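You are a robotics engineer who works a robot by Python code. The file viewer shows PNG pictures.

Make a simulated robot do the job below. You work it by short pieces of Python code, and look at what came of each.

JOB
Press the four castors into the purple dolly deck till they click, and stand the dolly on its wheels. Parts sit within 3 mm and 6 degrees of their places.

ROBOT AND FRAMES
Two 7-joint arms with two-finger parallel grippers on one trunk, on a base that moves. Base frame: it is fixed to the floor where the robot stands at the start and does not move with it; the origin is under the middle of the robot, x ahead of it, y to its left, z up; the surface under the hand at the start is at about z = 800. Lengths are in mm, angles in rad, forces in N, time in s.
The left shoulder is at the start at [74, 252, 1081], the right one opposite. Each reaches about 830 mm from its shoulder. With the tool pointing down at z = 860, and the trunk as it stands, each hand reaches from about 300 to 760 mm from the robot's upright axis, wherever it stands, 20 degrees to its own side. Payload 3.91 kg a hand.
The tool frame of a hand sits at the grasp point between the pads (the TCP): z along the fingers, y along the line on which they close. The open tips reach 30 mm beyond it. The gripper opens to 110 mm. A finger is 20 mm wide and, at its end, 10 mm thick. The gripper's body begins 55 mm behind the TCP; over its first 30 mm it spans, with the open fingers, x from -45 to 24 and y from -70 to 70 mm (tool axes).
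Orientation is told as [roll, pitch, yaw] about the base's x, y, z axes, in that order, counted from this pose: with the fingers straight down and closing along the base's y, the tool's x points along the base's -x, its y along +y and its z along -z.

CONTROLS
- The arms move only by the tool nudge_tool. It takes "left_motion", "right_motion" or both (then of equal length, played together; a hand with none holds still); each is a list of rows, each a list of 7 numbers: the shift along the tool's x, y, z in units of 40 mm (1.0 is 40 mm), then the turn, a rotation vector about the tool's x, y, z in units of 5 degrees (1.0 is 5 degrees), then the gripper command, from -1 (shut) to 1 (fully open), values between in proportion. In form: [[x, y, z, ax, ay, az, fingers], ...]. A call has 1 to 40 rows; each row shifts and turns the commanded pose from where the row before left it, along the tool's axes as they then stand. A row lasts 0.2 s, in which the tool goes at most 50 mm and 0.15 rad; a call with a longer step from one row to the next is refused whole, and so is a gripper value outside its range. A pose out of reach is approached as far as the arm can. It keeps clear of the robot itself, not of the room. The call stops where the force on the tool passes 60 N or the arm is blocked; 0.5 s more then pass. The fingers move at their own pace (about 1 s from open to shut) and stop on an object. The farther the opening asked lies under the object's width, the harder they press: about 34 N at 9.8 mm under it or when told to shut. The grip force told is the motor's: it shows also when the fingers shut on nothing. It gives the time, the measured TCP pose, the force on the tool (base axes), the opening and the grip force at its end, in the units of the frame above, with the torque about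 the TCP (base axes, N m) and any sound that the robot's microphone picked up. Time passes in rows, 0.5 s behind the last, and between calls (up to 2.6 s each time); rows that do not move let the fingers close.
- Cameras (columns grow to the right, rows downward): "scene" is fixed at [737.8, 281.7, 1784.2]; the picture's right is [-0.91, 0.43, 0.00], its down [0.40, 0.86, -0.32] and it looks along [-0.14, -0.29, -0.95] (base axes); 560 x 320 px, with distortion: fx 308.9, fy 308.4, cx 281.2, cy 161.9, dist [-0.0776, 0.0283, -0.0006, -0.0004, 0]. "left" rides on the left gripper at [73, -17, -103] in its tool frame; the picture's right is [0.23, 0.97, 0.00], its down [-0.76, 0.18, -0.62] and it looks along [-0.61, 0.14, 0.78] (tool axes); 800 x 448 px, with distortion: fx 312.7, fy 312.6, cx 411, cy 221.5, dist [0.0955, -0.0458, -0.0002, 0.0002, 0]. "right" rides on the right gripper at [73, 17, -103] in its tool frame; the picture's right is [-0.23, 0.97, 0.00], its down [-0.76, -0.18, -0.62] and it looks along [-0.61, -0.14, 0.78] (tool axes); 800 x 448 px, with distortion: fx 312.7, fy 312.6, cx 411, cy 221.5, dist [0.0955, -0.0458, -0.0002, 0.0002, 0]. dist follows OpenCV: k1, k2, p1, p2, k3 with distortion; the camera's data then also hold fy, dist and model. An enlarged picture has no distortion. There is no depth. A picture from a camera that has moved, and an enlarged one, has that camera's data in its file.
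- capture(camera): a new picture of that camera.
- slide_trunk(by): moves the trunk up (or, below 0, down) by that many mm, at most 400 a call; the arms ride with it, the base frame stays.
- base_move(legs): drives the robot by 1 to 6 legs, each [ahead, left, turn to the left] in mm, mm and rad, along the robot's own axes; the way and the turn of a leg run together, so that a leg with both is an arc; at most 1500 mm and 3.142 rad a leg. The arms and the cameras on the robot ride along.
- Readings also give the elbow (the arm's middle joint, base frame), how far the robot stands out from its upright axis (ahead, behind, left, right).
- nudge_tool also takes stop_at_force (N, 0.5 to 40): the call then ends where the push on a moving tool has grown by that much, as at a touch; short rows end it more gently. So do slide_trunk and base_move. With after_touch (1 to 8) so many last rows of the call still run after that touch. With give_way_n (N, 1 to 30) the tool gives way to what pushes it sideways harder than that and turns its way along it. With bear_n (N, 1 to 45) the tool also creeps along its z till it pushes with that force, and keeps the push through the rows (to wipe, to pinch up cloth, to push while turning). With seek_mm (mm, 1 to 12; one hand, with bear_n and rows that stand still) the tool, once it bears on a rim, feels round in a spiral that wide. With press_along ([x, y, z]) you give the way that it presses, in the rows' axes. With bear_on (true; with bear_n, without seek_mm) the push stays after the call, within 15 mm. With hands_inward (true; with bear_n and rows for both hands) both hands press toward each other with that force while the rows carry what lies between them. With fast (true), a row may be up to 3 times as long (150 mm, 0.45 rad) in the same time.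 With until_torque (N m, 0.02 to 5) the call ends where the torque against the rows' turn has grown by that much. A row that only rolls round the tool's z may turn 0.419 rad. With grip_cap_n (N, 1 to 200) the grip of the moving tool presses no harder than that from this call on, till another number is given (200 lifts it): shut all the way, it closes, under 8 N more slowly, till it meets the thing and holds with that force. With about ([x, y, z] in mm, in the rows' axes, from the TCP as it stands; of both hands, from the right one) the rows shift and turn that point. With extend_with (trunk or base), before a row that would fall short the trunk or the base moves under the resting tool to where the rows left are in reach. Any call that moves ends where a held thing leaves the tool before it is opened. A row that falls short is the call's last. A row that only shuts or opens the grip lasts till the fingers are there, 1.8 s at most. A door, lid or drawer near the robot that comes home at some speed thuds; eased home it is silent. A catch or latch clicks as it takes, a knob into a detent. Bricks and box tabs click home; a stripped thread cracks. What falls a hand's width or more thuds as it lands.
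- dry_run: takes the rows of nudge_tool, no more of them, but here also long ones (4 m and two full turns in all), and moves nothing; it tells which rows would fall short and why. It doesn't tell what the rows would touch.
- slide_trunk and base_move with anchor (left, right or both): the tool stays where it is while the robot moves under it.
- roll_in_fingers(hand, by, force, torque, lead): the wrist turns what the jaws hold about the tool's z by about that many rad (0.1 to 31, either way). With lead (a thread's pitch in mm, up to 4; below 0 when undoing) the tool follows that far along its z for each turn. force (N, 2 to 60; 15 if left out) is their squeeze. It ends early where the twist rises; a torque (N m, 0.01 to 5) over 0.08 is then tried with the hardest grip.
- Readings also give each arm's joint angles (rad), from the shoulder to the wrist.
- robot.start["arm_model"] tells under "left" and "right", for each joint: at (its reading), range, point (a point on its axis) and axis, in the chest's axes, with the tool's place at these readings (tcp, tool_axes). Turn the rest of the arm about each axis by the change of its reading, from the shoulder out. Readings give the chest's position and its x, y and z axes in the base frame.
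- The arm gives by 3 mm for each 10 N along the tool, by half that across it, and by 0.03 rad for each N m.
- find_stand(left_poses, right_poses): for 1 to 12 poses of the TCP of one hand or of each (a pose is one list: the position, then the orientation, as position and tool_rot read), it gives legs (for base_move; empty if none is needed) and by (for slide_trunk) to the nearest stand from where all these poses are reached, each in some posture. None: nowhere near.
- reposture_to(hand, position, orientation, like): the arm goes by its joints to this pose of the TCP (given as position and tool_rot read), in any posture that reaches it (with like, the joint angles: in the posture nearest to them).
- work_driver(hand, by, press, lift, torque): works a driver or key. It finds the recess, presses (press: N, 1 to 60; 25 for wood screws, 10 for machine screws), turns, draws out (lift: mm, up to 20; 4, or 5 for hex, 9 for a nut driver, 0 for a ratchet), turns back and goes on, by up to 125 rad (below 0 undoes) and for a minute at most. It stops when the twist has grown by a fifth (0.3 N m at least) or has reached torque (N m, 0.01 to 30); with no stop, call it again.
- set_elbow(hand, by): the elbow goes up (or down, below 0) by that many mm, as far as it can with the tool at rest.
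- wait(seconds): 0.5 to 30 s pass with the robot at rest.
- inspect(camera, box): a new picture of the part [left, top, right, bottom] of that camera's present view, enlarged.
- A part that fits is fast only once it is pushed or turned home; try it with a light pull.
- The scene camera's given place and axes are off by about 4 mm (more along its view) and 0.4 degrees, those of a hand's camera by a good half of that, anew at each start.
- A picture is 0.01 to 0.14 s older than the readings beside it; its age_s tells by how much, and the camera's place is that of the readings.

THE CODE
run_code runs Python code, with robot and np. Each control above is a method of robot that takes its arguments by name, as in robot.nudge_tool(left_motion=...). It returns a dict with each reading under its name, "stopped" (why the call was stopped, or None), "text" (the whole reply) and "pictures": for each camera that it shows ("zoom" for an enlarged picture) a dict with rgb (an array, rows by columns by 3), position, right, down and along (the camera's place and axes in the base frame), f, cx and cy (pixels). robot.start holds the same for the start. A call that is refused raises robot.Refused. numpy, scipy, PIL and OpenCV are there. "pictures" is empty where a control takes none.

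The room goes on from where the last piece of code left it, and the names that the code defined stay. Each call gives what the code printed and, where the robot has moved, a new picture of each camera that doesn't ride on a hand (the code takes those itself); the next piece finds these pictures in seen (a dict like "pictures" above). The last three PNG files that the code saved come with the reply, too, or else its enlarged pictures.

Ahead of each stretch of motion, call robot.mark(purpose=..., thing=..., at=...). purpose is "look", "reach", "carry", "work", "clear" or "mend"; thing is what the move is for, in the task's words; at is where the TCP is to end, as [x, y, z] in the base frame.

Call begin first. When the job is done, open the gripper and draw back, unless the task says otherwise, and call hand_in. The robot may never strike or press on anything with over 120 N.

Request:
begin()

```text
The code runs in /workdir/runs/start0.
time_s: 0.0
left_position: [344.6, 124.0, 1088.7]
left_tool_rot: [0.001, 0.0, 0.001]
left_ft_force: [0.5, -0.6, 0.2]
left_torque: [0.0, -0.01, -0.04]
left_gripper_width: 110.2
left_gripper_force: 0.1
left_joint angles: [2.396, 0.588, -1.187, 2.147, 2.084, -1.871, 1.686]
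left_elbow: [350.0, 415.1, 1172.4]
right_position: [409.0, -138.7, 1150.0]
right_tool_rot: [0.001, 0.001, 0.0]
right_ft_force: [0.5, 0.6, -0.2]
right_torque: [-0.01, -0.03, -0.01]
right_gripper_width: 110.0
right_gripper_force: 0.1
right_joint angles: [2.475, 0.56, -1.194, 1.829, -1.084, 2.011, -1.702]
right_elbow: [349.2, -408.6, 1194.2]
trunk travel left (down, up): [-345.0, 169.0]
robot x, y, heading: [2.4, 0.0, -0.002]
stands out: [458.0, 307.0, 485.0, 477.0]
chest position: [54.6, -0.9, 1091.7]
chest axes: [[0.8568, 0.0, -0.5156], [0.0, 1.0, 0.0], [0.5156, 0.0, 0.8568]]
at 0 s; pictures: scene
```

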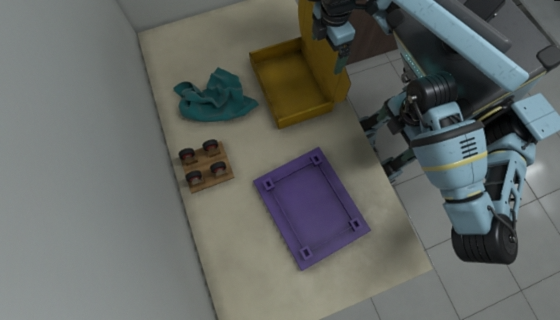

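```python
from PIL import Image
import json
print(robot.start.keys())
print(robot.start['text'])
print(robot.start['arm_model'])
def save(p,name,scale=1):
    im=Image.fromarray(np.asarray(p['rgb']).astype(np.uint8))
    if scale!=1: im=im.resize((int(im.width*scale),int(im.height*scale)),Image.LANCZOS)
    im.save(name)
a=robot.inspect(camera='scene',box=[240,135,385,280])
print(a['text']); z1=a['pictures']['zoom']; print({k:v for k,v in z1.items() if k!='rgb'}, z1['rgb'].shape)
save(z1,'z1.png')
a=robot.inspect(camera='scene',box=[165,125,245,205])
z2=a['pictures']['zoom']; save(z2,'z2.png')
print({k:v for k,v in z2.items() if k!='rgb'}, z2['rgb'].shape)
```

```text
dict_keys(['stopped', 'text', 'time_s', 'left_position', 'left_tool_rot', 'left_ft_force', 'left_torque', 'left_gripper_width', 'left_gripper_force', 'left_joint angles', 'left_elbow', 'right_position', 'right_tool_rot', 'right_ft_force', 'right_torque', 'right_gripper_width', 'right_gripper_force', 'right_joint angles', 'right_elbow', 'trunk travel left (down, up)', 'robot x, y, heading', 'stands out', 'chest position', 'chest axes', 'pictures', 'arm_model'])
time_s: 0.0
left_position: [344.6, 124.0, 1088.7]
left_tool_rot: [0.001, 0.0, 0.001]
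left_ft_force: [0.5, -0.6, 0.2]
left_torque: [0.0, -0.01, -0.04]
left_gripper_width: 110.2
left_gripper_force: 0.1
left_joint angles: [2.396, 0.588, -1.187, 2.147, 2.084, -1.871, 1.686]
left_elbow: [350.0, 415.1, 1172.4]
right_position: [409.0, -138.7, 1150.0]
right_tool_rot: [0.001, 0.001, 0.0]
right_ft_force: [0.5, 0.6, -0.2]
right_torque: [-0.01, -0.03, -0.01]
right_gripper_width: 110.0
right_gripper_force: 0.1
right_joint angles: [2.475, 0.56, -1.194, 1.829, -1.084, 2.011, -1.702]
right_elbow: [349.2, -408.6, 1194.2]
trunk travel left (down, up): [-345.0, 169.0]
robot x, y, heading: [2.4, 0.0, -0.002]
stands out: [458.0, 307.0, 485.0, 477.0]
chest position: [54.6, -0.9, 1091.7]
chest axes: [[0.8568, 0.0, -0.5156], [0.0, 1.0, 0.0], [0.5156, 0.0, 0.8568]]
{'left': {'at': [2.39564, 0.58783, -1.18647, 2.14641, 2.08375, -1.87047, 1.68634], 'range': [[-1.15192, 2.96706], [-0.40143, 2.56563], [-2.56563, 2.56563], [0.03491, 2.51327], [-2.86234, 2.86234], [-2.00713, 2.00713], [-3.00197, 3.00197]], 'point': [[20.0, 182.0, 0.0], [20.0, 252.0, 0.0], [76.4, 307.4, 61.0], [210.2, 413.4, 222.4], [201.4, 321.5, 267.5], [150.1, 123.2, 308.7], [178.5, 123.2, 261.6]], 'axis': [[0.0, -1.0, 0.0], [-0.7345, 0.0, 0.6786], [-0.5647, -0.5546, -0.6112], [0.822, -0.3119, -0.4765], [0.2456, 0.949, -0.1975], [-0.8511, 0.1136, -0.5126], [-0.5158, 0.0008, 0.8567]], 'slides': [False, False, False, False, False, False, False], 'tcp': [248.1, 123.1, 146.0], 'tool_axes': [[-0.8567, -0.0017, -0.5158], [-0.0011, 1.0, -0.0016], [0.5158, -0.0008, -0.8567]]}, 'right': {'at': [2.47505, 0.5599, -1.19363, 1.82876, -1.08402, 2.00992, -1.701], 'range': [[-1.15192, 2.96706], [-0.40143, 2.56563], [-2.56563, 2.56563], [0.03491, 2.51327], [-2.86234, 2.86234], [-2.00713, 2.00713], [-3.00197, 3.00197]], 'point': [[20.0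, -182.0, 0.0], [20.0, -252.0, 0.0], [72.3, -305.0, 66.5], [194.8, -405.1, 240.1], [198.5, -326.3, 306.0], [173.8, -138.9, 394.9], [202.1, -138.9, 347.7]], 'axis': [[0.0, -1.0, 0.0], [0.786, 0.0, -0.6182], [0.5238, -0.5312, 0.666], [-0.8517, -0.312, 0.421], [-0.1183, 0.8972, 0.4256], [-0.8497, 0.1303, -0.511], [0.5154, 0.0005, -0.8569]], 'slides': [False, False, False, False, False, False, False], 'tcp': [271.7, -138.8, 232.1], 'tool_axes': [[-0.8569, 0.0005, -0.5154], [0.0002, 1.0, 0.0007], [0.5154, 0.0005, -0.8569]]}}
2.15 times; it has an f, cx and cy of its own
{'position': array([ 737.8,  281.7, 1784.2]), 'right': array([-0.9051,  0.4253,  0.    ]), 'down': array([ 0.4024,  0.8563, -0.3239]), 'along': array([-0.1377, -0.2931, -0.9461]), 'f': 664.6, 'cx': 210.8, 'cy': 58.4, 'age_s': 0.11} (318, 560, 3)
{'position': array([ 737.8,  281.7, 1784.2]), 'right': array([-0.9051,  0.4253,  0.    ]), 'down': array([ 0.4024,  0.8563, -0.3239]), 'along': array([-0.1377, -0.2931, -0.9461]), 'f': 1212.3, 'cx': 581.6, 'cy': 146.4, 'age_s': 0.11} (318, 560, 3)
at 0 s; pictures: z1.png, z2.png
```

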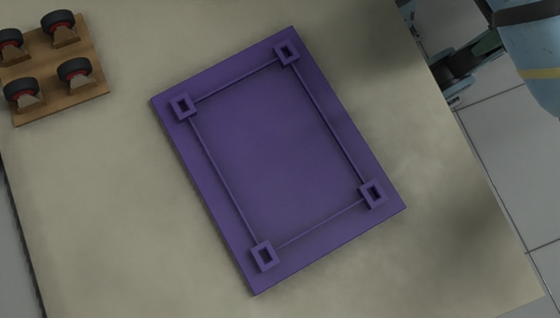

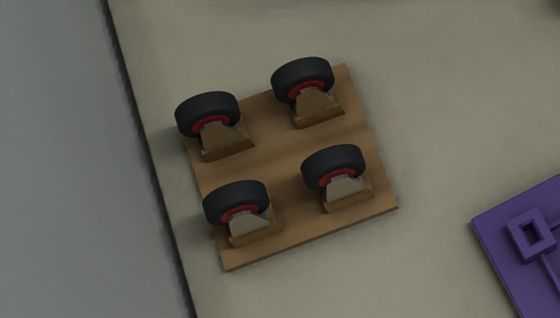

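```python
L0=robot.capture(camera='left')['pictures']['left']; R0=robot.capture(camera='right')['pictures']['right']
save(L0,'L0.png');save(R0,'R0.png')
S0=robot.capture(camera='scene')['pictures']['scene']; save(S0,'S0.png',2)
for p in (L0,R0,S0): print({k:v for k,v in p.items() if k!='rgb'})
```

```text
{'position': array([ 271.7,  106.8, 1192.2]), 'right': array([-0.2299,  0.9732, -0.0023]), 'down': array([0.7605, 0.1811, 0.6236]), 'along': array([ 0.6073,  0.1416, -0.7818]), 'f': 312.7, 'cx': 411.0, 'cy': 221.5, 'fy': 312.6, 'dist': array([ 0.0955, -0.0458, -0.0002,  0.0002,  0.    ]), 'model': 'radial', 'age_s': 0.045}
{'position': array([ 336. , -120.8, 1253.1]), 'right': array([2.285e-01, 9.735e-01, 4.000e-04]), 'down': array([ 0.761 , -0.1789,  0.6236]), 'along': array([ 0.6071, -0.1421, -0.7818]), 'f': 312.7, 'cx': 411.0, 'cy': 221.5, 'fy': 312.6, 'dist': array([ 0.0955, -0.0458, -0.0002,  0.0002,  0.    ]), 'model': 'radial', 'age_s': 0.05}
{'position': array([ 737.8,  281.7, 1784.2]), 'right': array([-0.9051,  0.4253,  0.    ]), 'down': array([ 0.4024,  0.8563, -0.3239]), 'along': array([-0.1377, -0.2931, -0.9461]), 'f': 308.9, 'cx': 281.2, 'cy': 161.9, 'fy': 308.4, 'dist': array([-0.0776,  0.0283, -0.0006, -0.0004,  0.    ]), 'model': 'radial', 'age_s': 0.11}
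at 0 s; pictures: L0.png, R0.png, S0.png
```

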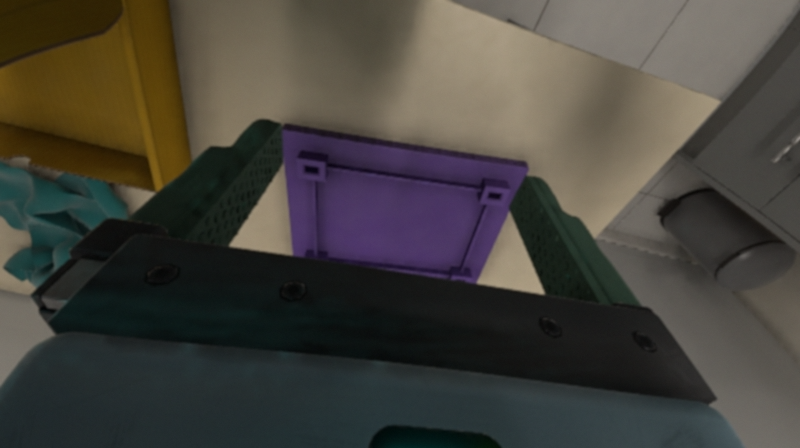

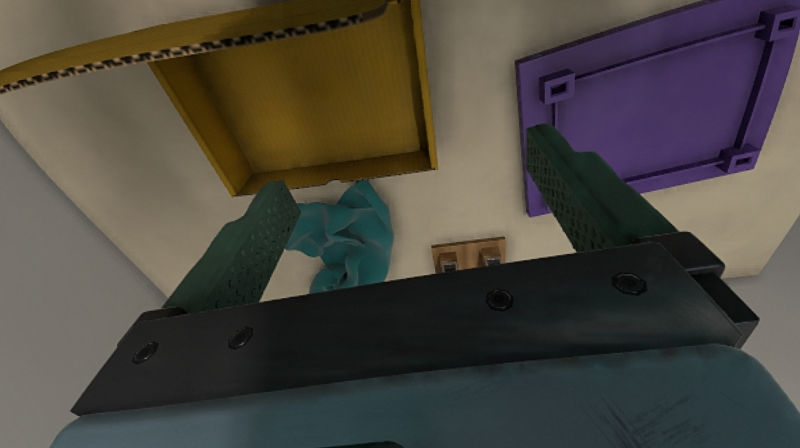

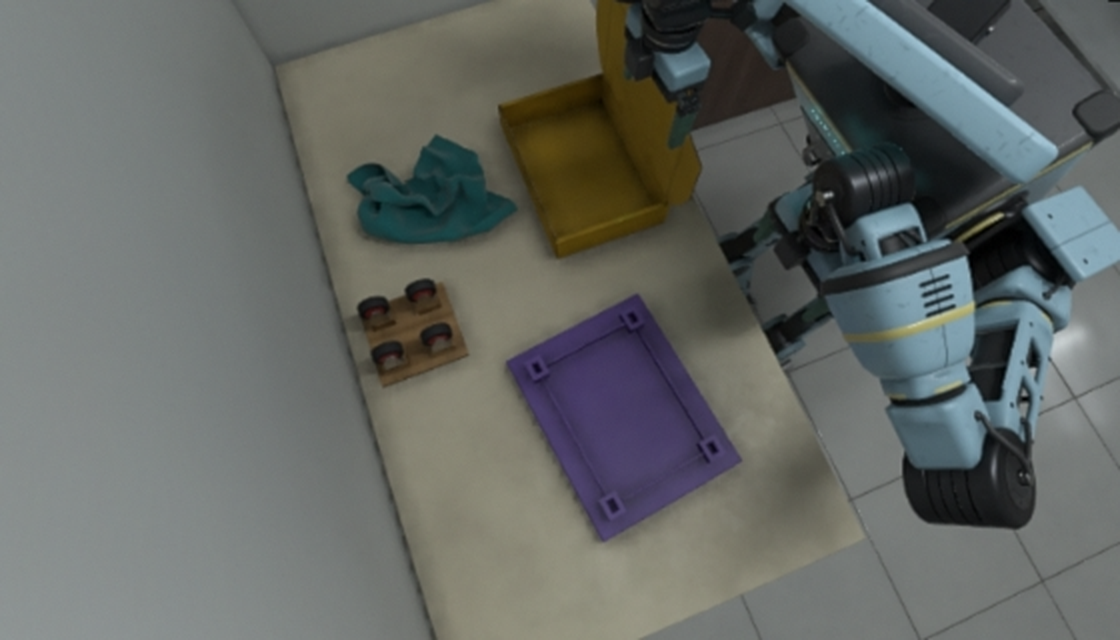

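```python
import cv2
from scipy.spatial.transform import Rotation as Rot
def ray(p,u,v):
    if 'dist' in p and p.get('dist') is not None:
        K=np.array([[p['f'],0,p['cx']],[0,p.get('fy',p['f']),p['cy']],[0,0,1]])
        x,y=cv2.undistortPointsIter(np.array([[[u,v]]],float),K,np.array(p['dist'],float),None,None,(3,100,1e-9))[0,0]
    else:
        x=(u-p['cx'])/p['f']; y=(v-p['cy'])/p['f']
    d=np.array(p['right'])*x+np.array(p['down'])*y+np.array(p['along'])
    return np.array(p['position'],float), d/np.linalg.norm(d)
def onz(p,u,v,z):
    o,d=ray(p,u,v); return o+d*(z-o[2])/d[2]
def proj(p,P):
    q=np.array(P,float)-np.array(p['position'])
    x=q@np.array(p['right']); y=q@np.array(p['down']); w=q@np.array(p['along'])
    x/=w;y/=w
    if 'dist' in p and p.get('dist') is not None:
        k1,k2,p1,p2,k3=p['dist']; r2=x*x+y*y; s=1+k1*r2+k2*r2*r2+k3*r2**3
        x,y=x*s+2*p1*x*y+p2*(r2+2*x*x), y*s+p1*(r2+2*y*y)+2*p2*x*y
    return np.array([p['f']*x+p['cx'],p.get('fy',p['f'])*y+p['cy']])
def tri(*obs):
    A=np.zeros((3,3));b=np.zeros(3);rs=[]
    for p,u,v in obs:
        o,d=ray(p,u,v);M=np.eye(3)-np.outer(d,d);A+=M;b+=M@o;rs.append((o,M))
    X=np.linalg.solve(A,b)
    return X,[float(np.linalg.norm(M@(X-o))) for o,M in rs]
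def zoom(cam,box,name=None,scale=1):
    z=robot.inspect(camera=cam,box=[int(b) for b in box])['pictures']['zoom']
    if name: save(z,name,scale)
    return z
np.set_printoptions(precision=1,suppress=True)
zc=zoom('scene',[160,138,254,191],'zc.png',2)
zd1=zoom('scene',[245,140,339,193],'zd1.png',2)
zd2=zoom('scene',[285,215,379,273],'zd2.png',2)
print(zc['f'],zd1['f'],zd2['f'])
```

```text
1812.7 1834.1 1636.5
at 0 s; pictures: zc.png, zd1.png, zd2.png
```

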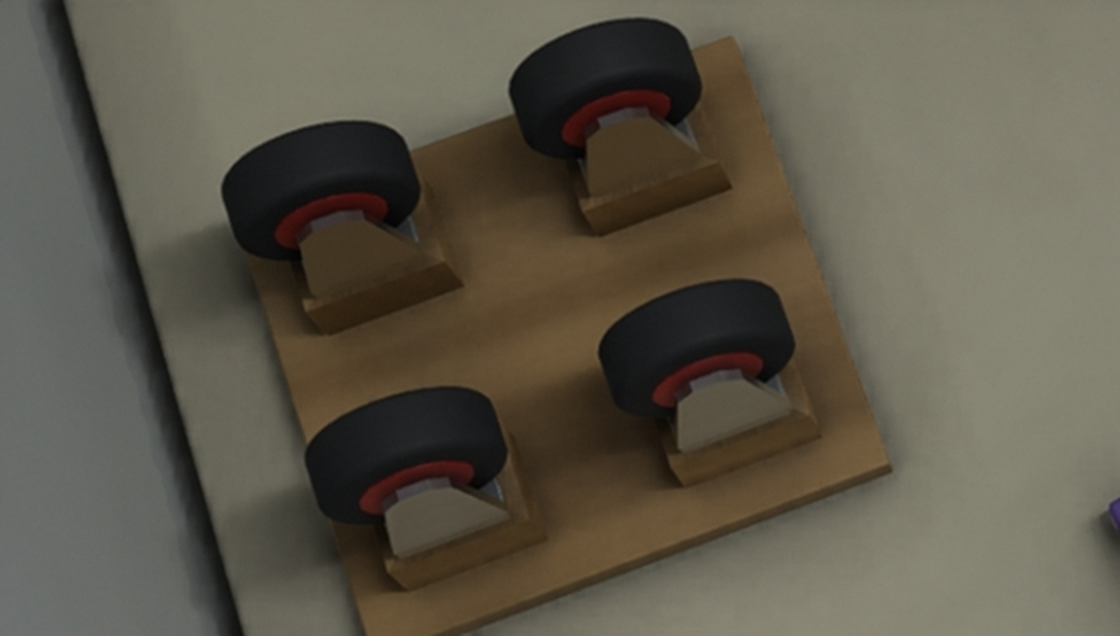

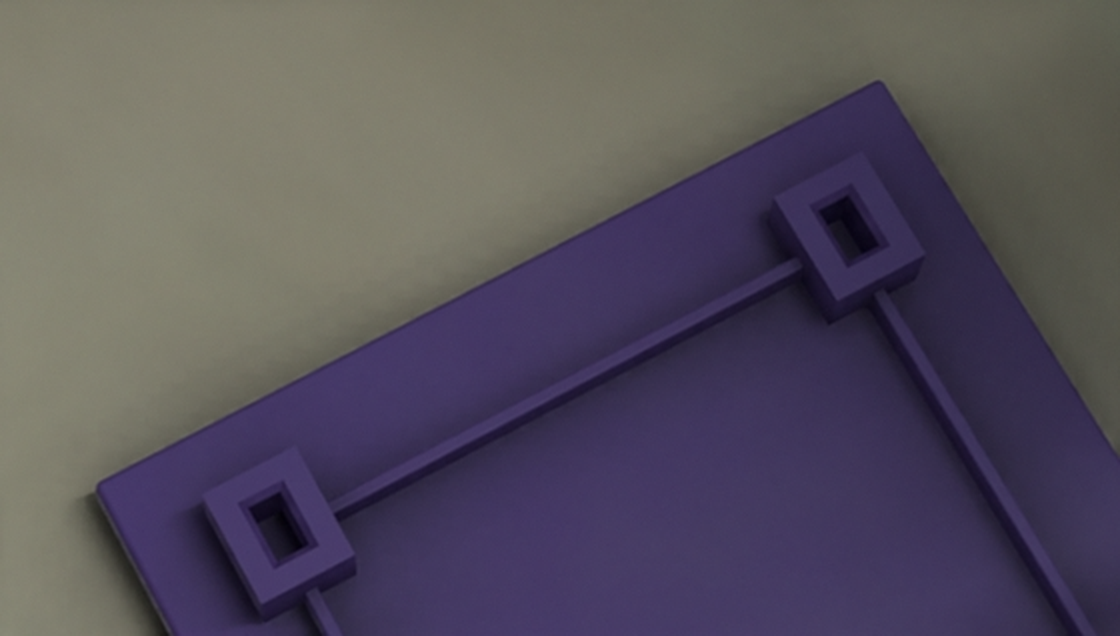

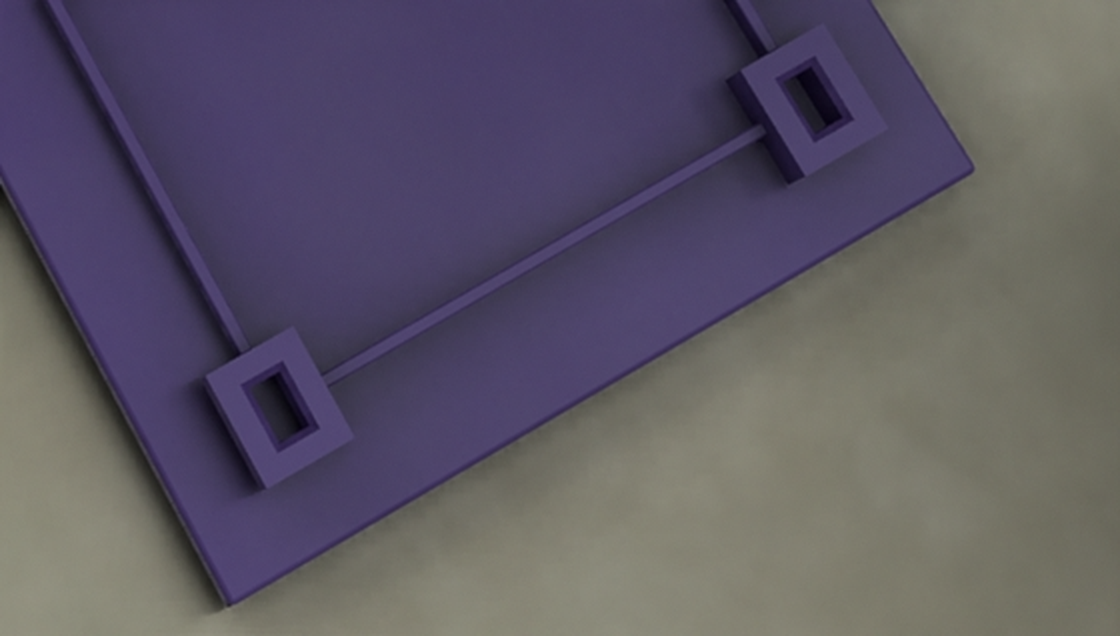

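```python
zr1=zoom('right',[495,30,655,120],'zr1.png',1.5)
zr2=zoom('right',[405,215,540,290],'zr2.png',1.5)
zr3=zoom('right',[640,0,800,190],'zr3.png',1.5)
for z in (zr1,zr2,zr3): print({k:v for k,v in z.items() if k!='rgb'},z['rgb'].shape)
```

```text
{'position': array([ 336. , -120.8, 1253.1]), 'right': array([0.2, 1. , 0. ]), 'down': array([ 0.8, -0.2,  0.6]), 'along': array([ 0.6, -0.1, -0.8]), 'f': 1587.3, 'cx': -400.0, 'cy': 942.0, 'age_s': 0.05} (448, 800, 3)
{'position': array([ 336. , -120.8, 1253.1]), 'right': array([0.2, 1. , 0. ]), 'down': array([ 0.8, -0.2,  0.6]), 'along': array([ 0.6, -0.1, -0.8]), 'f': 1875.4, 'cx': 36.7, 'cy': 39.0, 'age_s': 0.05} (448, 800, 3)
{'position': array([ 336. , -120.8, 1253.1]), 'right': array([0.2, 1. , 0. ]), 'down': array([ 0.8, -0.2,  0.6]), 'along': array([ 0.6, -0.1, -0.8]), 'f': 737.0, 'cx': -312.3, 'cy': 518.5, 'age_s': 0.05} (448, 800, 3)
at 0 s; pictures: zr1.png, zr2.png, zr3.png
```

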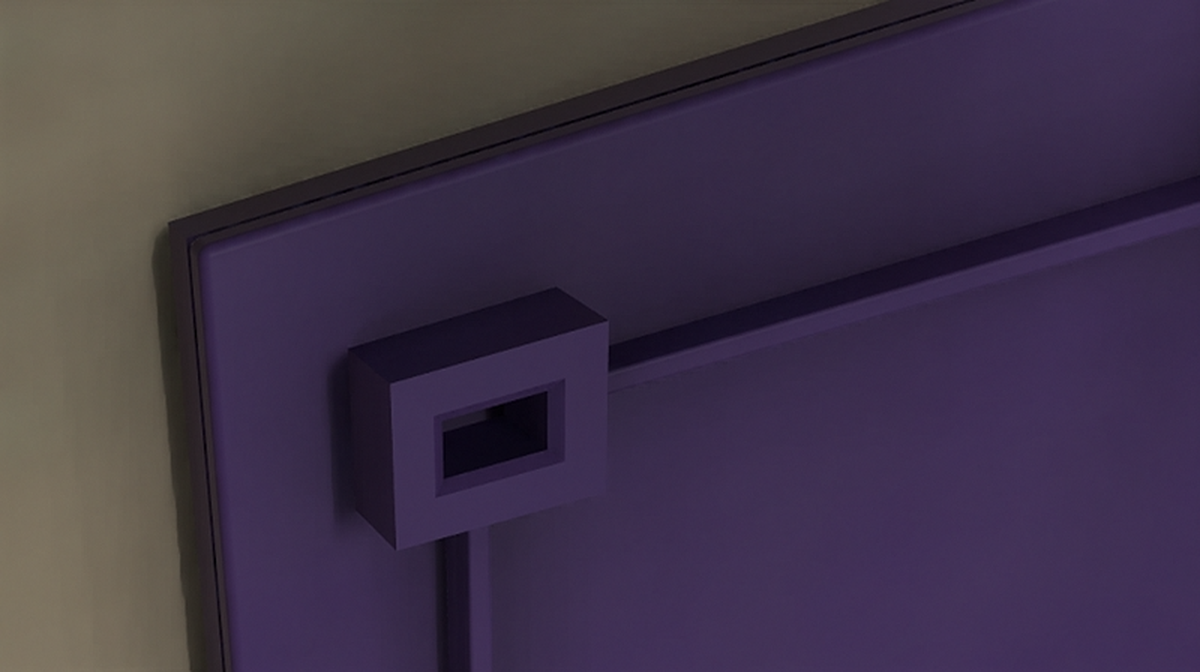

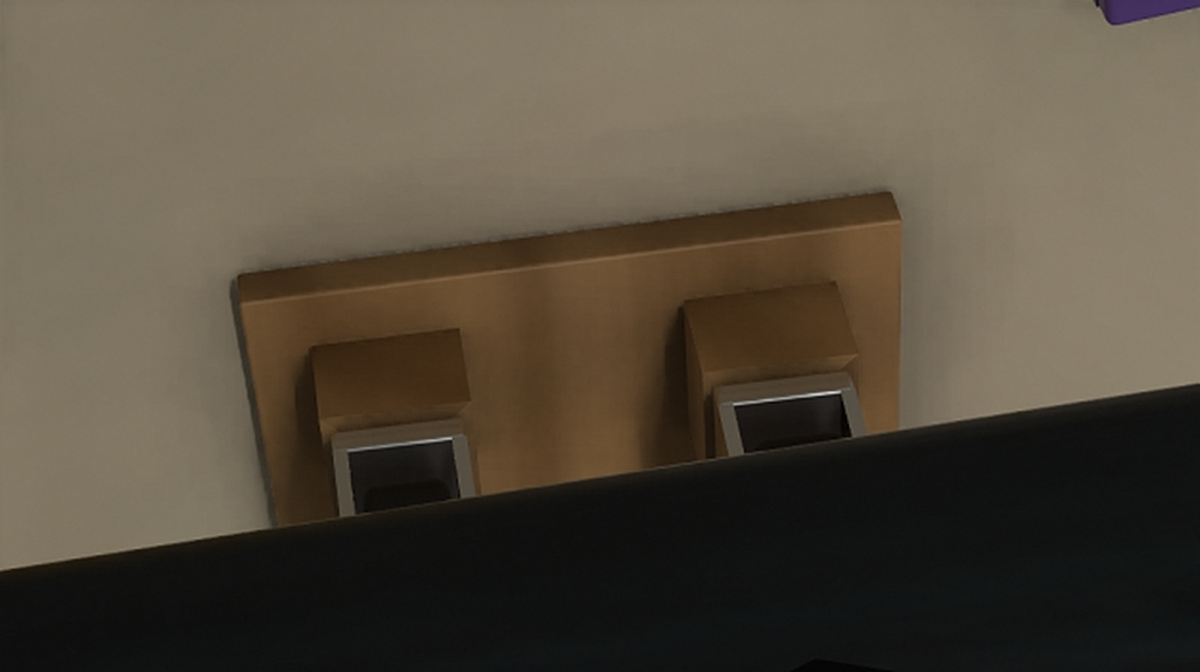

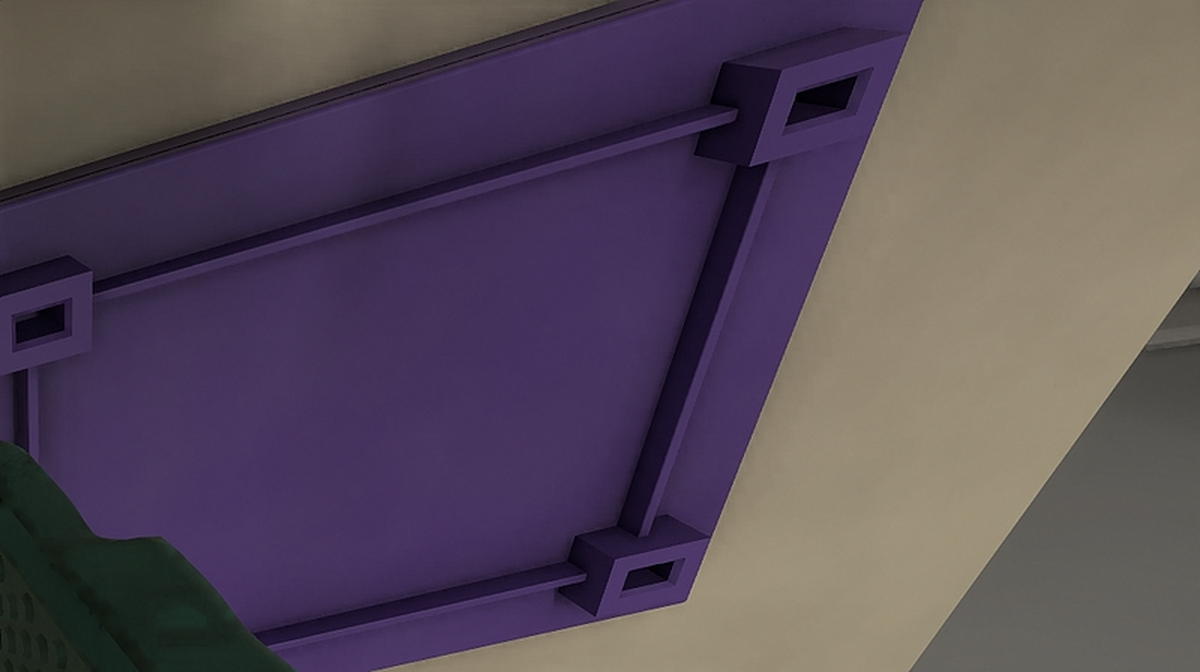

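```python
zl1=zoom('left',[265,110,400,190],'zl1.png',1.5)
zl2=zoom('left',[420,145,555,225],'zl2.png',1.5)
zl3=zoom('left',[270,110,550,290],'zl3.png',1.5)
for z in (zl1,zl2,zl3): print({k:v for k,v in z.items() if k!='rgb'},z['rgb'].shape)
```

```text
{'position': array([ 271.7,  106.8, 1192.2]), 'right': array([-0.2,  1. , -0. ]), 'down': array([0.8, 0.2, 0.6]), 'along': array([ 0.6,  0.1, -0.8]), 'f': 1766.5, 'cx': 835.6, 'cy': 622.8, 'age_s': 0.045} (448, 800, 3)
{'position': array([ 271.7,  106.8, 1192.2]), 'right': array([-0.2,  1. , -0. ]), 'down': array([0.8, 0.2, 0.6]), 'along': array([ 0.6,  0.1, -0.8]), 'f': 1760.8, 'cx': -23.6, 'cy': 428.5, 'age_s': 0.045} (448, 800, 3)
{'position': array([ 271.7,  106.8, 1192.2]), 'right': array([-0.2,  1. , -0. ]), 'down': array([0.8, 0.2, 0.6]), 'along': array([ 0.6,  0.1, -0.8]), 'f': 785.1, 'cx': 402.5, 'cy': 276.7, 'age_s': 0.045} (448, 800, 3)
at 0 s; pictures: zl1.png, zl2.png, zl3.png
```

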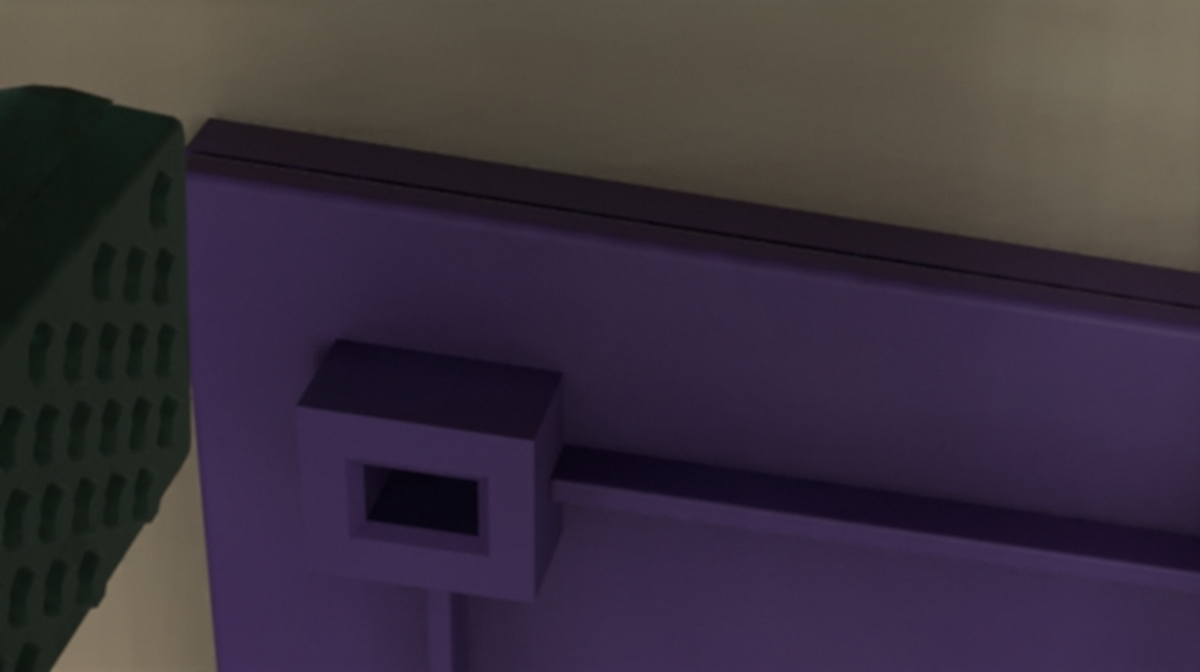

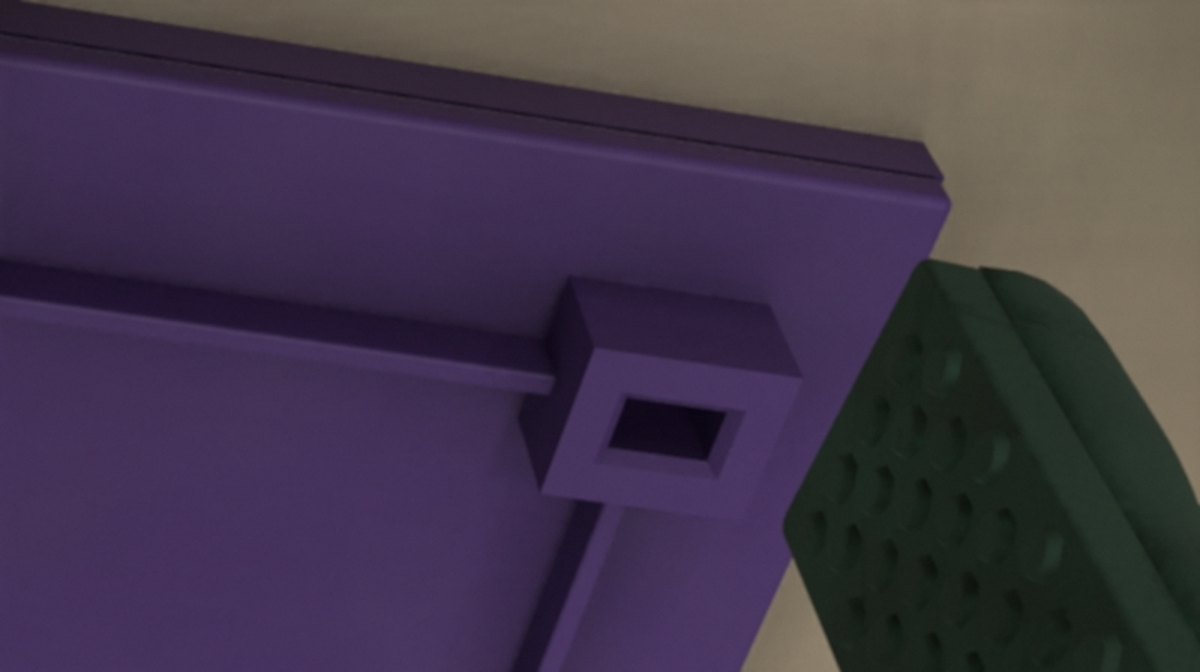

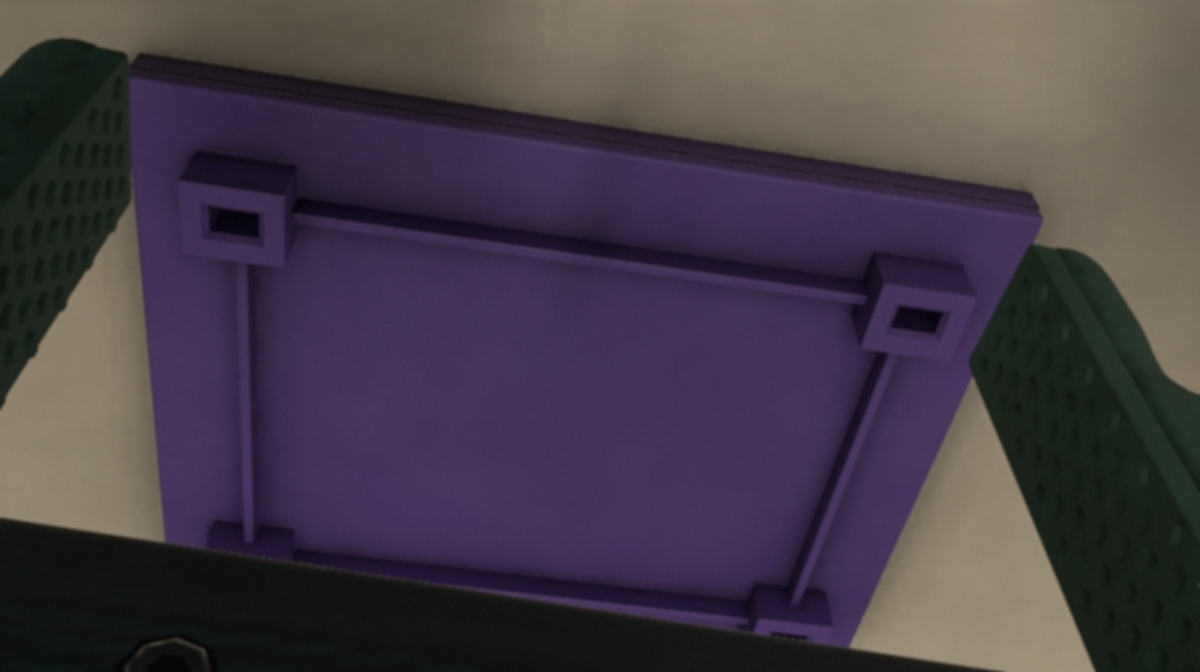

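```python
def O(p,u,v,s): return (p,(u+0.5)/s-0.5,(v+0.5)/s-0.5)
pts={
'A_nl':[O(zd1,862,152,2),O(zr1,391,383,1.5),O(zl1,298,405,1.5)],
'A_nh':[O(zd1,925,255,2),O(zr1,608,319,1.5),O(zl1,535,439,1.5)],
'A_fh':[O(zd1,836,302,2),O(zr1,606,493,1.5),O(zl1,535,600,1.5)],
'A_fl':[O(zd1,773,198,2),O(zr1,397,550,1.5),O(zl1,308,570,1.5)],
'B_nl':[O(zd2,823,25,2),O(zr3,781,69,1.5),O(zl2,595,348,1.5)],
'B_nh':[O(zd2,887,127,2),O(zr3,908,33,1.5),O(zl2,802,377,1.5)],
'B_fh':[O(zd2,805,176,2),O(zl2,741,519,1.5)],
'B_fl':[O(zd2,741,70,2),O(zr3,750,166,1.5),O(zl2,541,492,1.5)],
'D_nl':[O(zd2,291,326,2),O(zr3,613,560,1.5)],
'D_nh':[O(zd2,354,436,2),O(zr3,709,537,1.5)],
'D_fl':[O(zd2,205,377,2),O(zr3,597,615,1.5)],
'Abase_nl':[O(zr1,349,349,1.5),O(zl1,336,339,1.5)],
'Abase_nh':[O(zr1,557,287,1.5),O(zl1,563,373,1.5)],
'deck_nl_bot':[O(zr1,169,221,1.5),O(zl1,210,118,1.5)],
'deck_nl_mid':[O(zr1,188,238,1.5),O(zl1,187,150,1.5)],
'deck_nl_top':[O(zd1,880,80,2),O(zr1,203,251,1.5),O(zl1,185,178,1.5)],
'deck_nh_top':[O(zd2,975,170,2),O(zl2,950,204,1.5)],
'deck_fh_top':[O(zd2,228,603,2),O(zr3,688,601,1.5)],
'hold_nl':[O(zc,733,36,2),O(zr2,241,303,1.5)],
'hold_nh':[O(zc,891,462,2),O(zr2,902,218,1.5)],
'hold_nh_b':[O(zc,892,471,2),O(zr2,891,192,1.5)],
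'blk_nh_b':[O(zc,821,435,2),O(zr2,836,281,1.5)],
'blk_nh_t':[O(zc,813,412,2),O(zr2,858,354,1.5)],
'blk1_nh_b':[O(zc,732,187,2),O(zr2,459,328,1.5)],
'blk1_nh_t':[O(zc,721,161,2),O(zr2,471,401,1.5)],
}
P={}
for k,o in pts.items():
    P[k],r=tri(*o); print(k,P[k],np.array(r))
for k in ['A_nl','A_nh','A_fh','A_fl','B_nl','B_nh','B_fl']:
    print(k,tri(*pts[k][1:]))
```

```text
A_nl [480.4  11.6 843. ] [0.6 1.  1. ]
A_nh [478.4  45.5 842.6] [0.7 1.  1.2]
A_fh [506.6  47.2 842.7] [0.8 1.4 1.5]
A_fl [508.6  13.3 843. ] [0.7 1.1 1.1]
B_nl [465.8 251.4 842.1] [1.3 1.4 2. ]
B_nh [463.6 284.6 842.6] [1.7 1.8 2.6]
B_fh [490.7 286.6 840.6] [1.8 1.8]
B_fl [493.5 252.8 842.9] [1.5 1.7 2.4]
D_nl [642.4 259.9 845.8] [0.1 0.1]
D_nh [639.8 293.4 846. ] [0. 0.]
D_fl [669.6 262.3 845.9] [0.4 0.4]
Abase_nl [481.1  11.7 820.3] [1. 1.]
Abase_nh [479.   45.8 820.1] [1. 1.]
deck_nl_bot [459.2 -12.8 800.4] [0.9 0.9]
deck_nl_mid [459.4 -12.6 812.2] [0.9 0.9]
deck_nl_top [459.8 -11.7 820.2] [1.  0.8 1.2]
deck_nh_top [439.4 305.9 817.7] [1.5 1.5]
deck_fh_top [688.7 318.6 824.6] [0.7 0.7]
hold_nl [ 749.7 -176.1  815. ] [1. 1.]
hold_nh [757.2 -37.6 815.2] [0.8 0.8]
hold_nh_b [758.  -37.9 806.1] [0.7 0.7]
blk_nh_b [771.6 -52.5 816.1] [0.4 0.4]
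blk_nh_t [770.6 -52.3 838.5] [1. 1.]
blk1_nh_b [ 767.  -132.   815.9] [0.7 0.7]
blk1_nh_t [ 766.4 -131.6  838. ] [1.1 1.1]
A_nl (array([481. ,  12. , 841.7]), [0.8980559185412594, 0.8980559185413822])
A_nh (array([478.9,  46. , 841.3]), [0.9779920142825144, 0.9779920142825895])
A_fh (array([507.5,  47.8, 840.9]), [1.2791863218175858, 1.2791863218177124])
A_fl (array([509.4,  13.7, 841.4]), [0.944519356422538, 0.9445193564226533])
B_nl (array([467. , 254.2, 838.8]), [1.3536940256256798, 1.3536940256255259])
B_nh (array([465.2, 288.8, 838.1]), [1.6849998900807062, 1.6849998900807404])
B_fl (array([495.2, 256.1, 839.1]), [1.6481475552778593, 1.6481475552777514])
at 0 s; pictures: none, as the robot has not moved
```

```python
for n,(u,v,z) in dict(far1=(278,67,800),far2=(440,638,800),near_l=(864,539,800),near_r=(695,200,800),left2=(645,636,800),box_fl=(560,256,800),box_nl=(665,222,800),box_fl_top=(556,238,850),box_fr_top=(499,106,850)).items():
    print(n,onz(*O(S0,u,v,2),z))
for n,(u,v,z) in dict(deck_fl=(96,488,820)).items(): print(n,onz(*O(zd1,u,v,2),z))
for n,(u,v) in dict(C_nl=(297,448),C_nh=(355,556),C_fh=(261,606),C_fl=(203,496)).items(): print(n,onz(*O(zd1,u,v,2),843))
print('box corner',tri(O(S0,556,238,2),(R0,437,168)))
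for n,(u,v) in dict(c1a=(588,198),c1b=(703,158),c2a=(315,299),c2b=(429,257),c3a=(679,453),c3b=(793,409),c4a=(397,558),c4b=(511,515)).items(): print(n,onz(*O(zc,u,v,2),834))
a=zoom('scene',[300,0,560,148],'a.png',2)
b=zoom('scene',[110,0,290,102],'b.png',2)
c=zoom('left',[430,0,800,300],'c.png',1.3)
print(robot.find_stand(right_poses=[[880,-155,880,0,0,0],[880,-155,960,0,0,0],[490,30,880,0,0,1.57],[655,40,880,0,0,1.57]]))
print(robot.find_stand(right_poses=[[880,-155,880,0,0,0],[880,-75,960,0,0,0],[490,30,880,0,0,1.57],[480,270,880,0,0,1.57],[645,280,880,0,0,1.57]]))
```

```text
far1 [ 882.2 -767.7  800. ]
far2 [963.5 339.9 800. ]
near_l [323.6 491.2 800. ]
near_r [ 274.9 -137.7  800. ]
left2 [691.  464.4 800. ]
box_fl [ 545.3 -140.   800. ]
box_nl [ 346.3 -121.1  800. ]
box_fl_top [ 547.  -151.6  850. ]
box_fr_top [ 527.4 -442.2  850. ]
deck_fl [707.5   2.6 820. ]
C_nl [655.4  21.9 843. ]
C_nh [653.8  55.4 843. ]
C_fh [681.8  57.1 843. ]
C_fl [683.4  23.3 843. ]
box corner (array([ 550.3, -137.1,  873.7]), [3.6691324700650023, 3.6691324700649353])
c1a [ 803.9 -137.7  834. ]
c1b [ 770.4 -135.2  834. ]
c2a [ 882.8 -141.9  834. ]
c2b [ 850.1 -140.1  834. ]
c3a [807.8 -57.6 834. ]
c3b [775.  -56.1 834. ]
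c4a [887.5 -62.5 834. ]
c4b [855.4 -60.7 834. ]
{'stopped': None, 'text': 'legs: [[150.0, 0.0, 0.0], [0.0, 0.0, 0.524]]\nby: 100.0', 'legs': [[150.0, 0.0, 0.0], [0.0, 0.0, 0.524]], 'by': 100.0, 'pictures': {}}
{'stopped': None, 'text': 'legs: [[150.0, 75.0, 0.0], [0.0, 0.0, 0.524]]\nby: 100.0', 'legs': [[150.0, 75.0, 0.0], [0.0, 0.0, 0.524]], 'by': 100.0, 'pictures': {}}
at 0 s; pictures: scene, a.png, b.png, c.png
```

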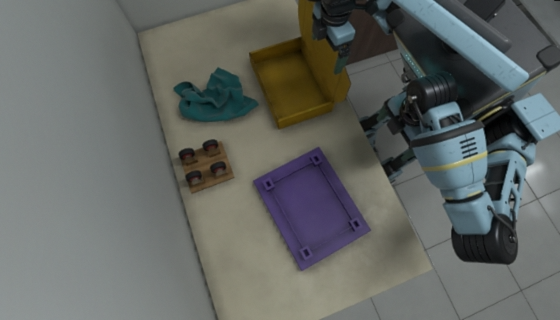

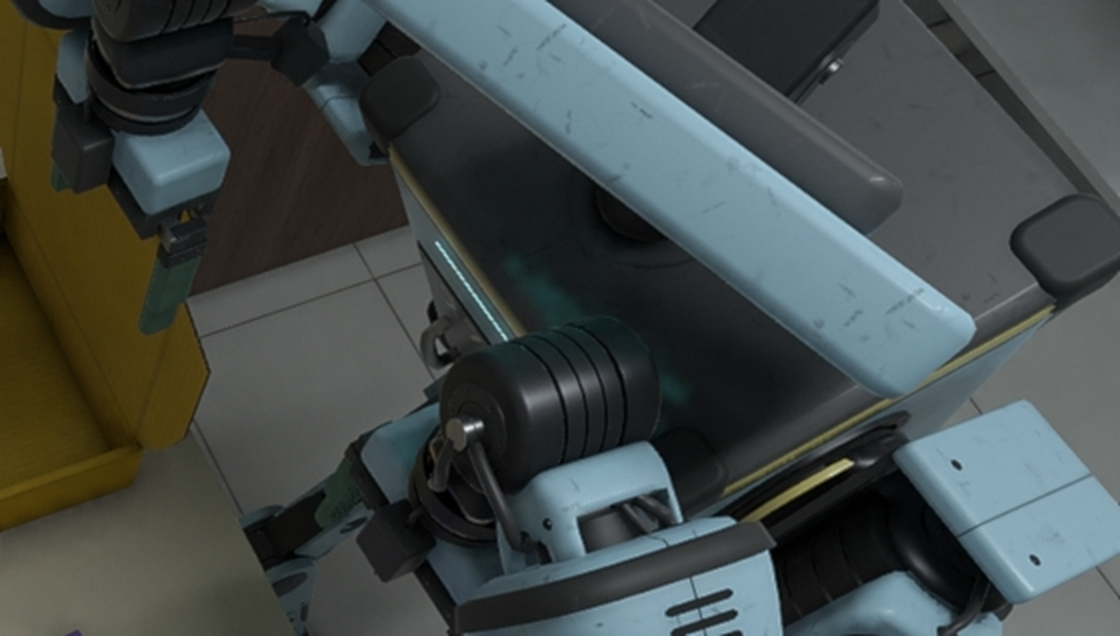

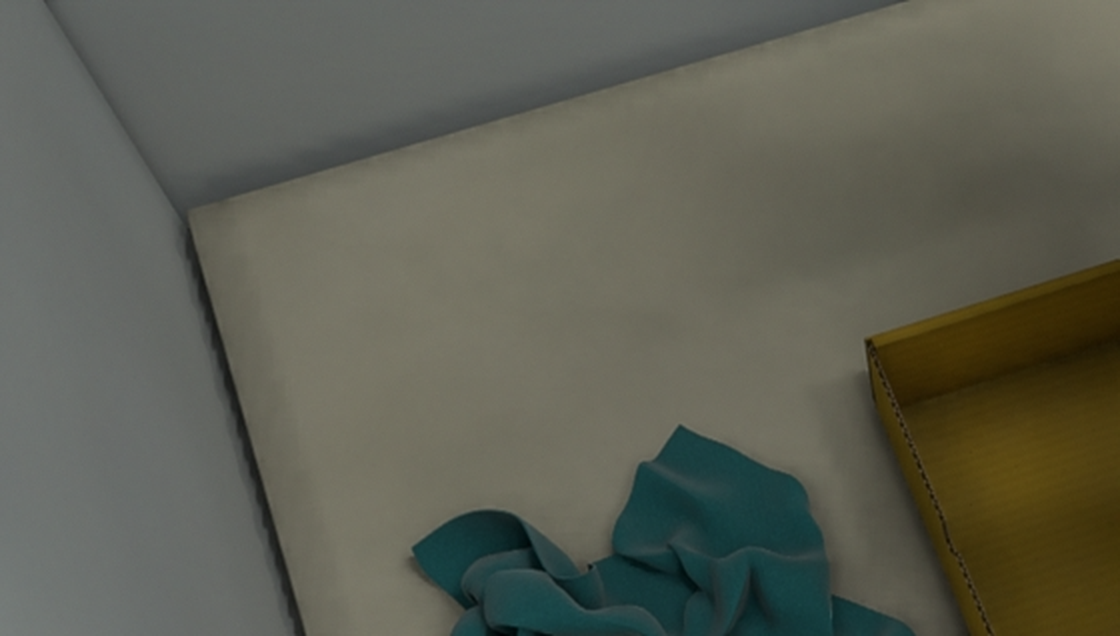

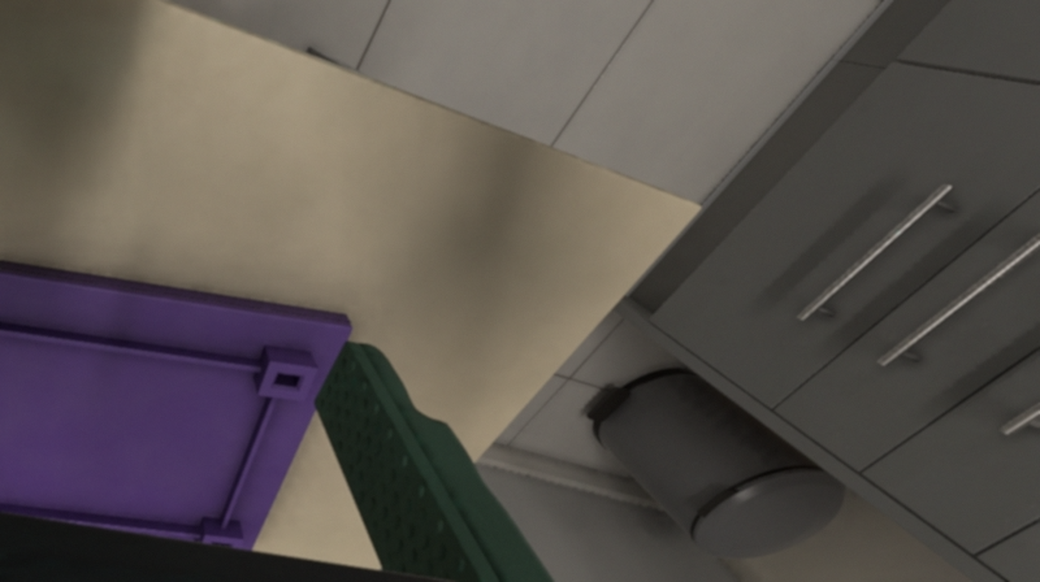

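```python
def symtri(p,uv1,uv2,y0=-0.9):
    o1,d1=ray(p,*uv1);o2,d2=ray(p,*uv2)
    o2=o2*[1,-1,1]+[0,2*y0,0];d2=d2*[1,-1,1]
    A=np.zeros((3,3));b=np.zeros(3)
    for o,d in ((o1,d1),(o2,d2)):
        M=np.eye(3)-np.outer(d,d);A+=M;b+=M@o
    X=np.linalg.solve(A,b);return X,np.linalg.norm(M@(X-o2))
print(symtri(a,(400/2,95/2),(690/2,465/2)))
for z in (0,200,300,400,800,1000,1100,1150,1200,1250):
    print(z,onz(a,200,47,z),onz(a,345,232,z),onz(a,535,122,z),onz(a,215,175,z))
d=zoom('scene',[240,0,400,135],'d.png',2)
e=zoom('scene',[370,20,470,130],'e.png',2)
f_=zoom('right',[0,0,450,220],'f.png',1.4)
```

```text
(array([ 198.6, -149.6, 1153.9]), np.float64(2.5194477227072234))
0 [-780.5 -938.     0. ] [-799.1  -99.6    0. ] [-1646.5  -171.7     0. ] [-537.3 -458.6    0. ]
200 [-610.3 -801.3  200. ] [-626.8  -56.9  200. ] [-1379.3  -120.9   200. ] [-394.3 -375.6  200. ]
300 [-525.2 -732.9  300. ] [-540.7  -35.5  300. ] [-1245.6   -95.5   300. ] [-322.9 -334.1  300. ]
400 [-440.1 -664.6  400. ] [-454.6  -14.1  400. ] [-1112.   -70.   400.] [-251.4 -292.6  400. ]
800 [ -99.7 -391.1  800. ] [-110.    71.4  800. ] [-577.4   31.6  800. ] [  34.5 -126.6  800. ]
1000 [  70.5 -254.4 1000. ] [  62.3  114.1 1000. ] [-310.2   82.4 1000. ] [ 177.4  -43.7 1000. ]
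1100 [ 155.6 -186.  1100. ] [ 148.4  135.5 1100. ] [-176.5  107.8 1100. ] [ 248.8   -2.2 1100. ]
1150 [ 198.1 -151.9 1150. ] [ 191.5  146.2 1150. ] [-109.7  120.5 1150. ] [ 284.6   18.6 1150. ]
1200 [ 240.7 -117.7 1200. ] [ 234.6  156.8 1200. ] [ -42.9  133.2 1200. ] [ 320.3   39.3 1200. ]
1250 [ 283.2  -83.5 1250. ] [ 277.6  167.5 1250. ] [  23.9  146.  1250. ] [ 356.    60.1 1250. ]
at 0 s; pictures: d.png, e.png, f.png
```

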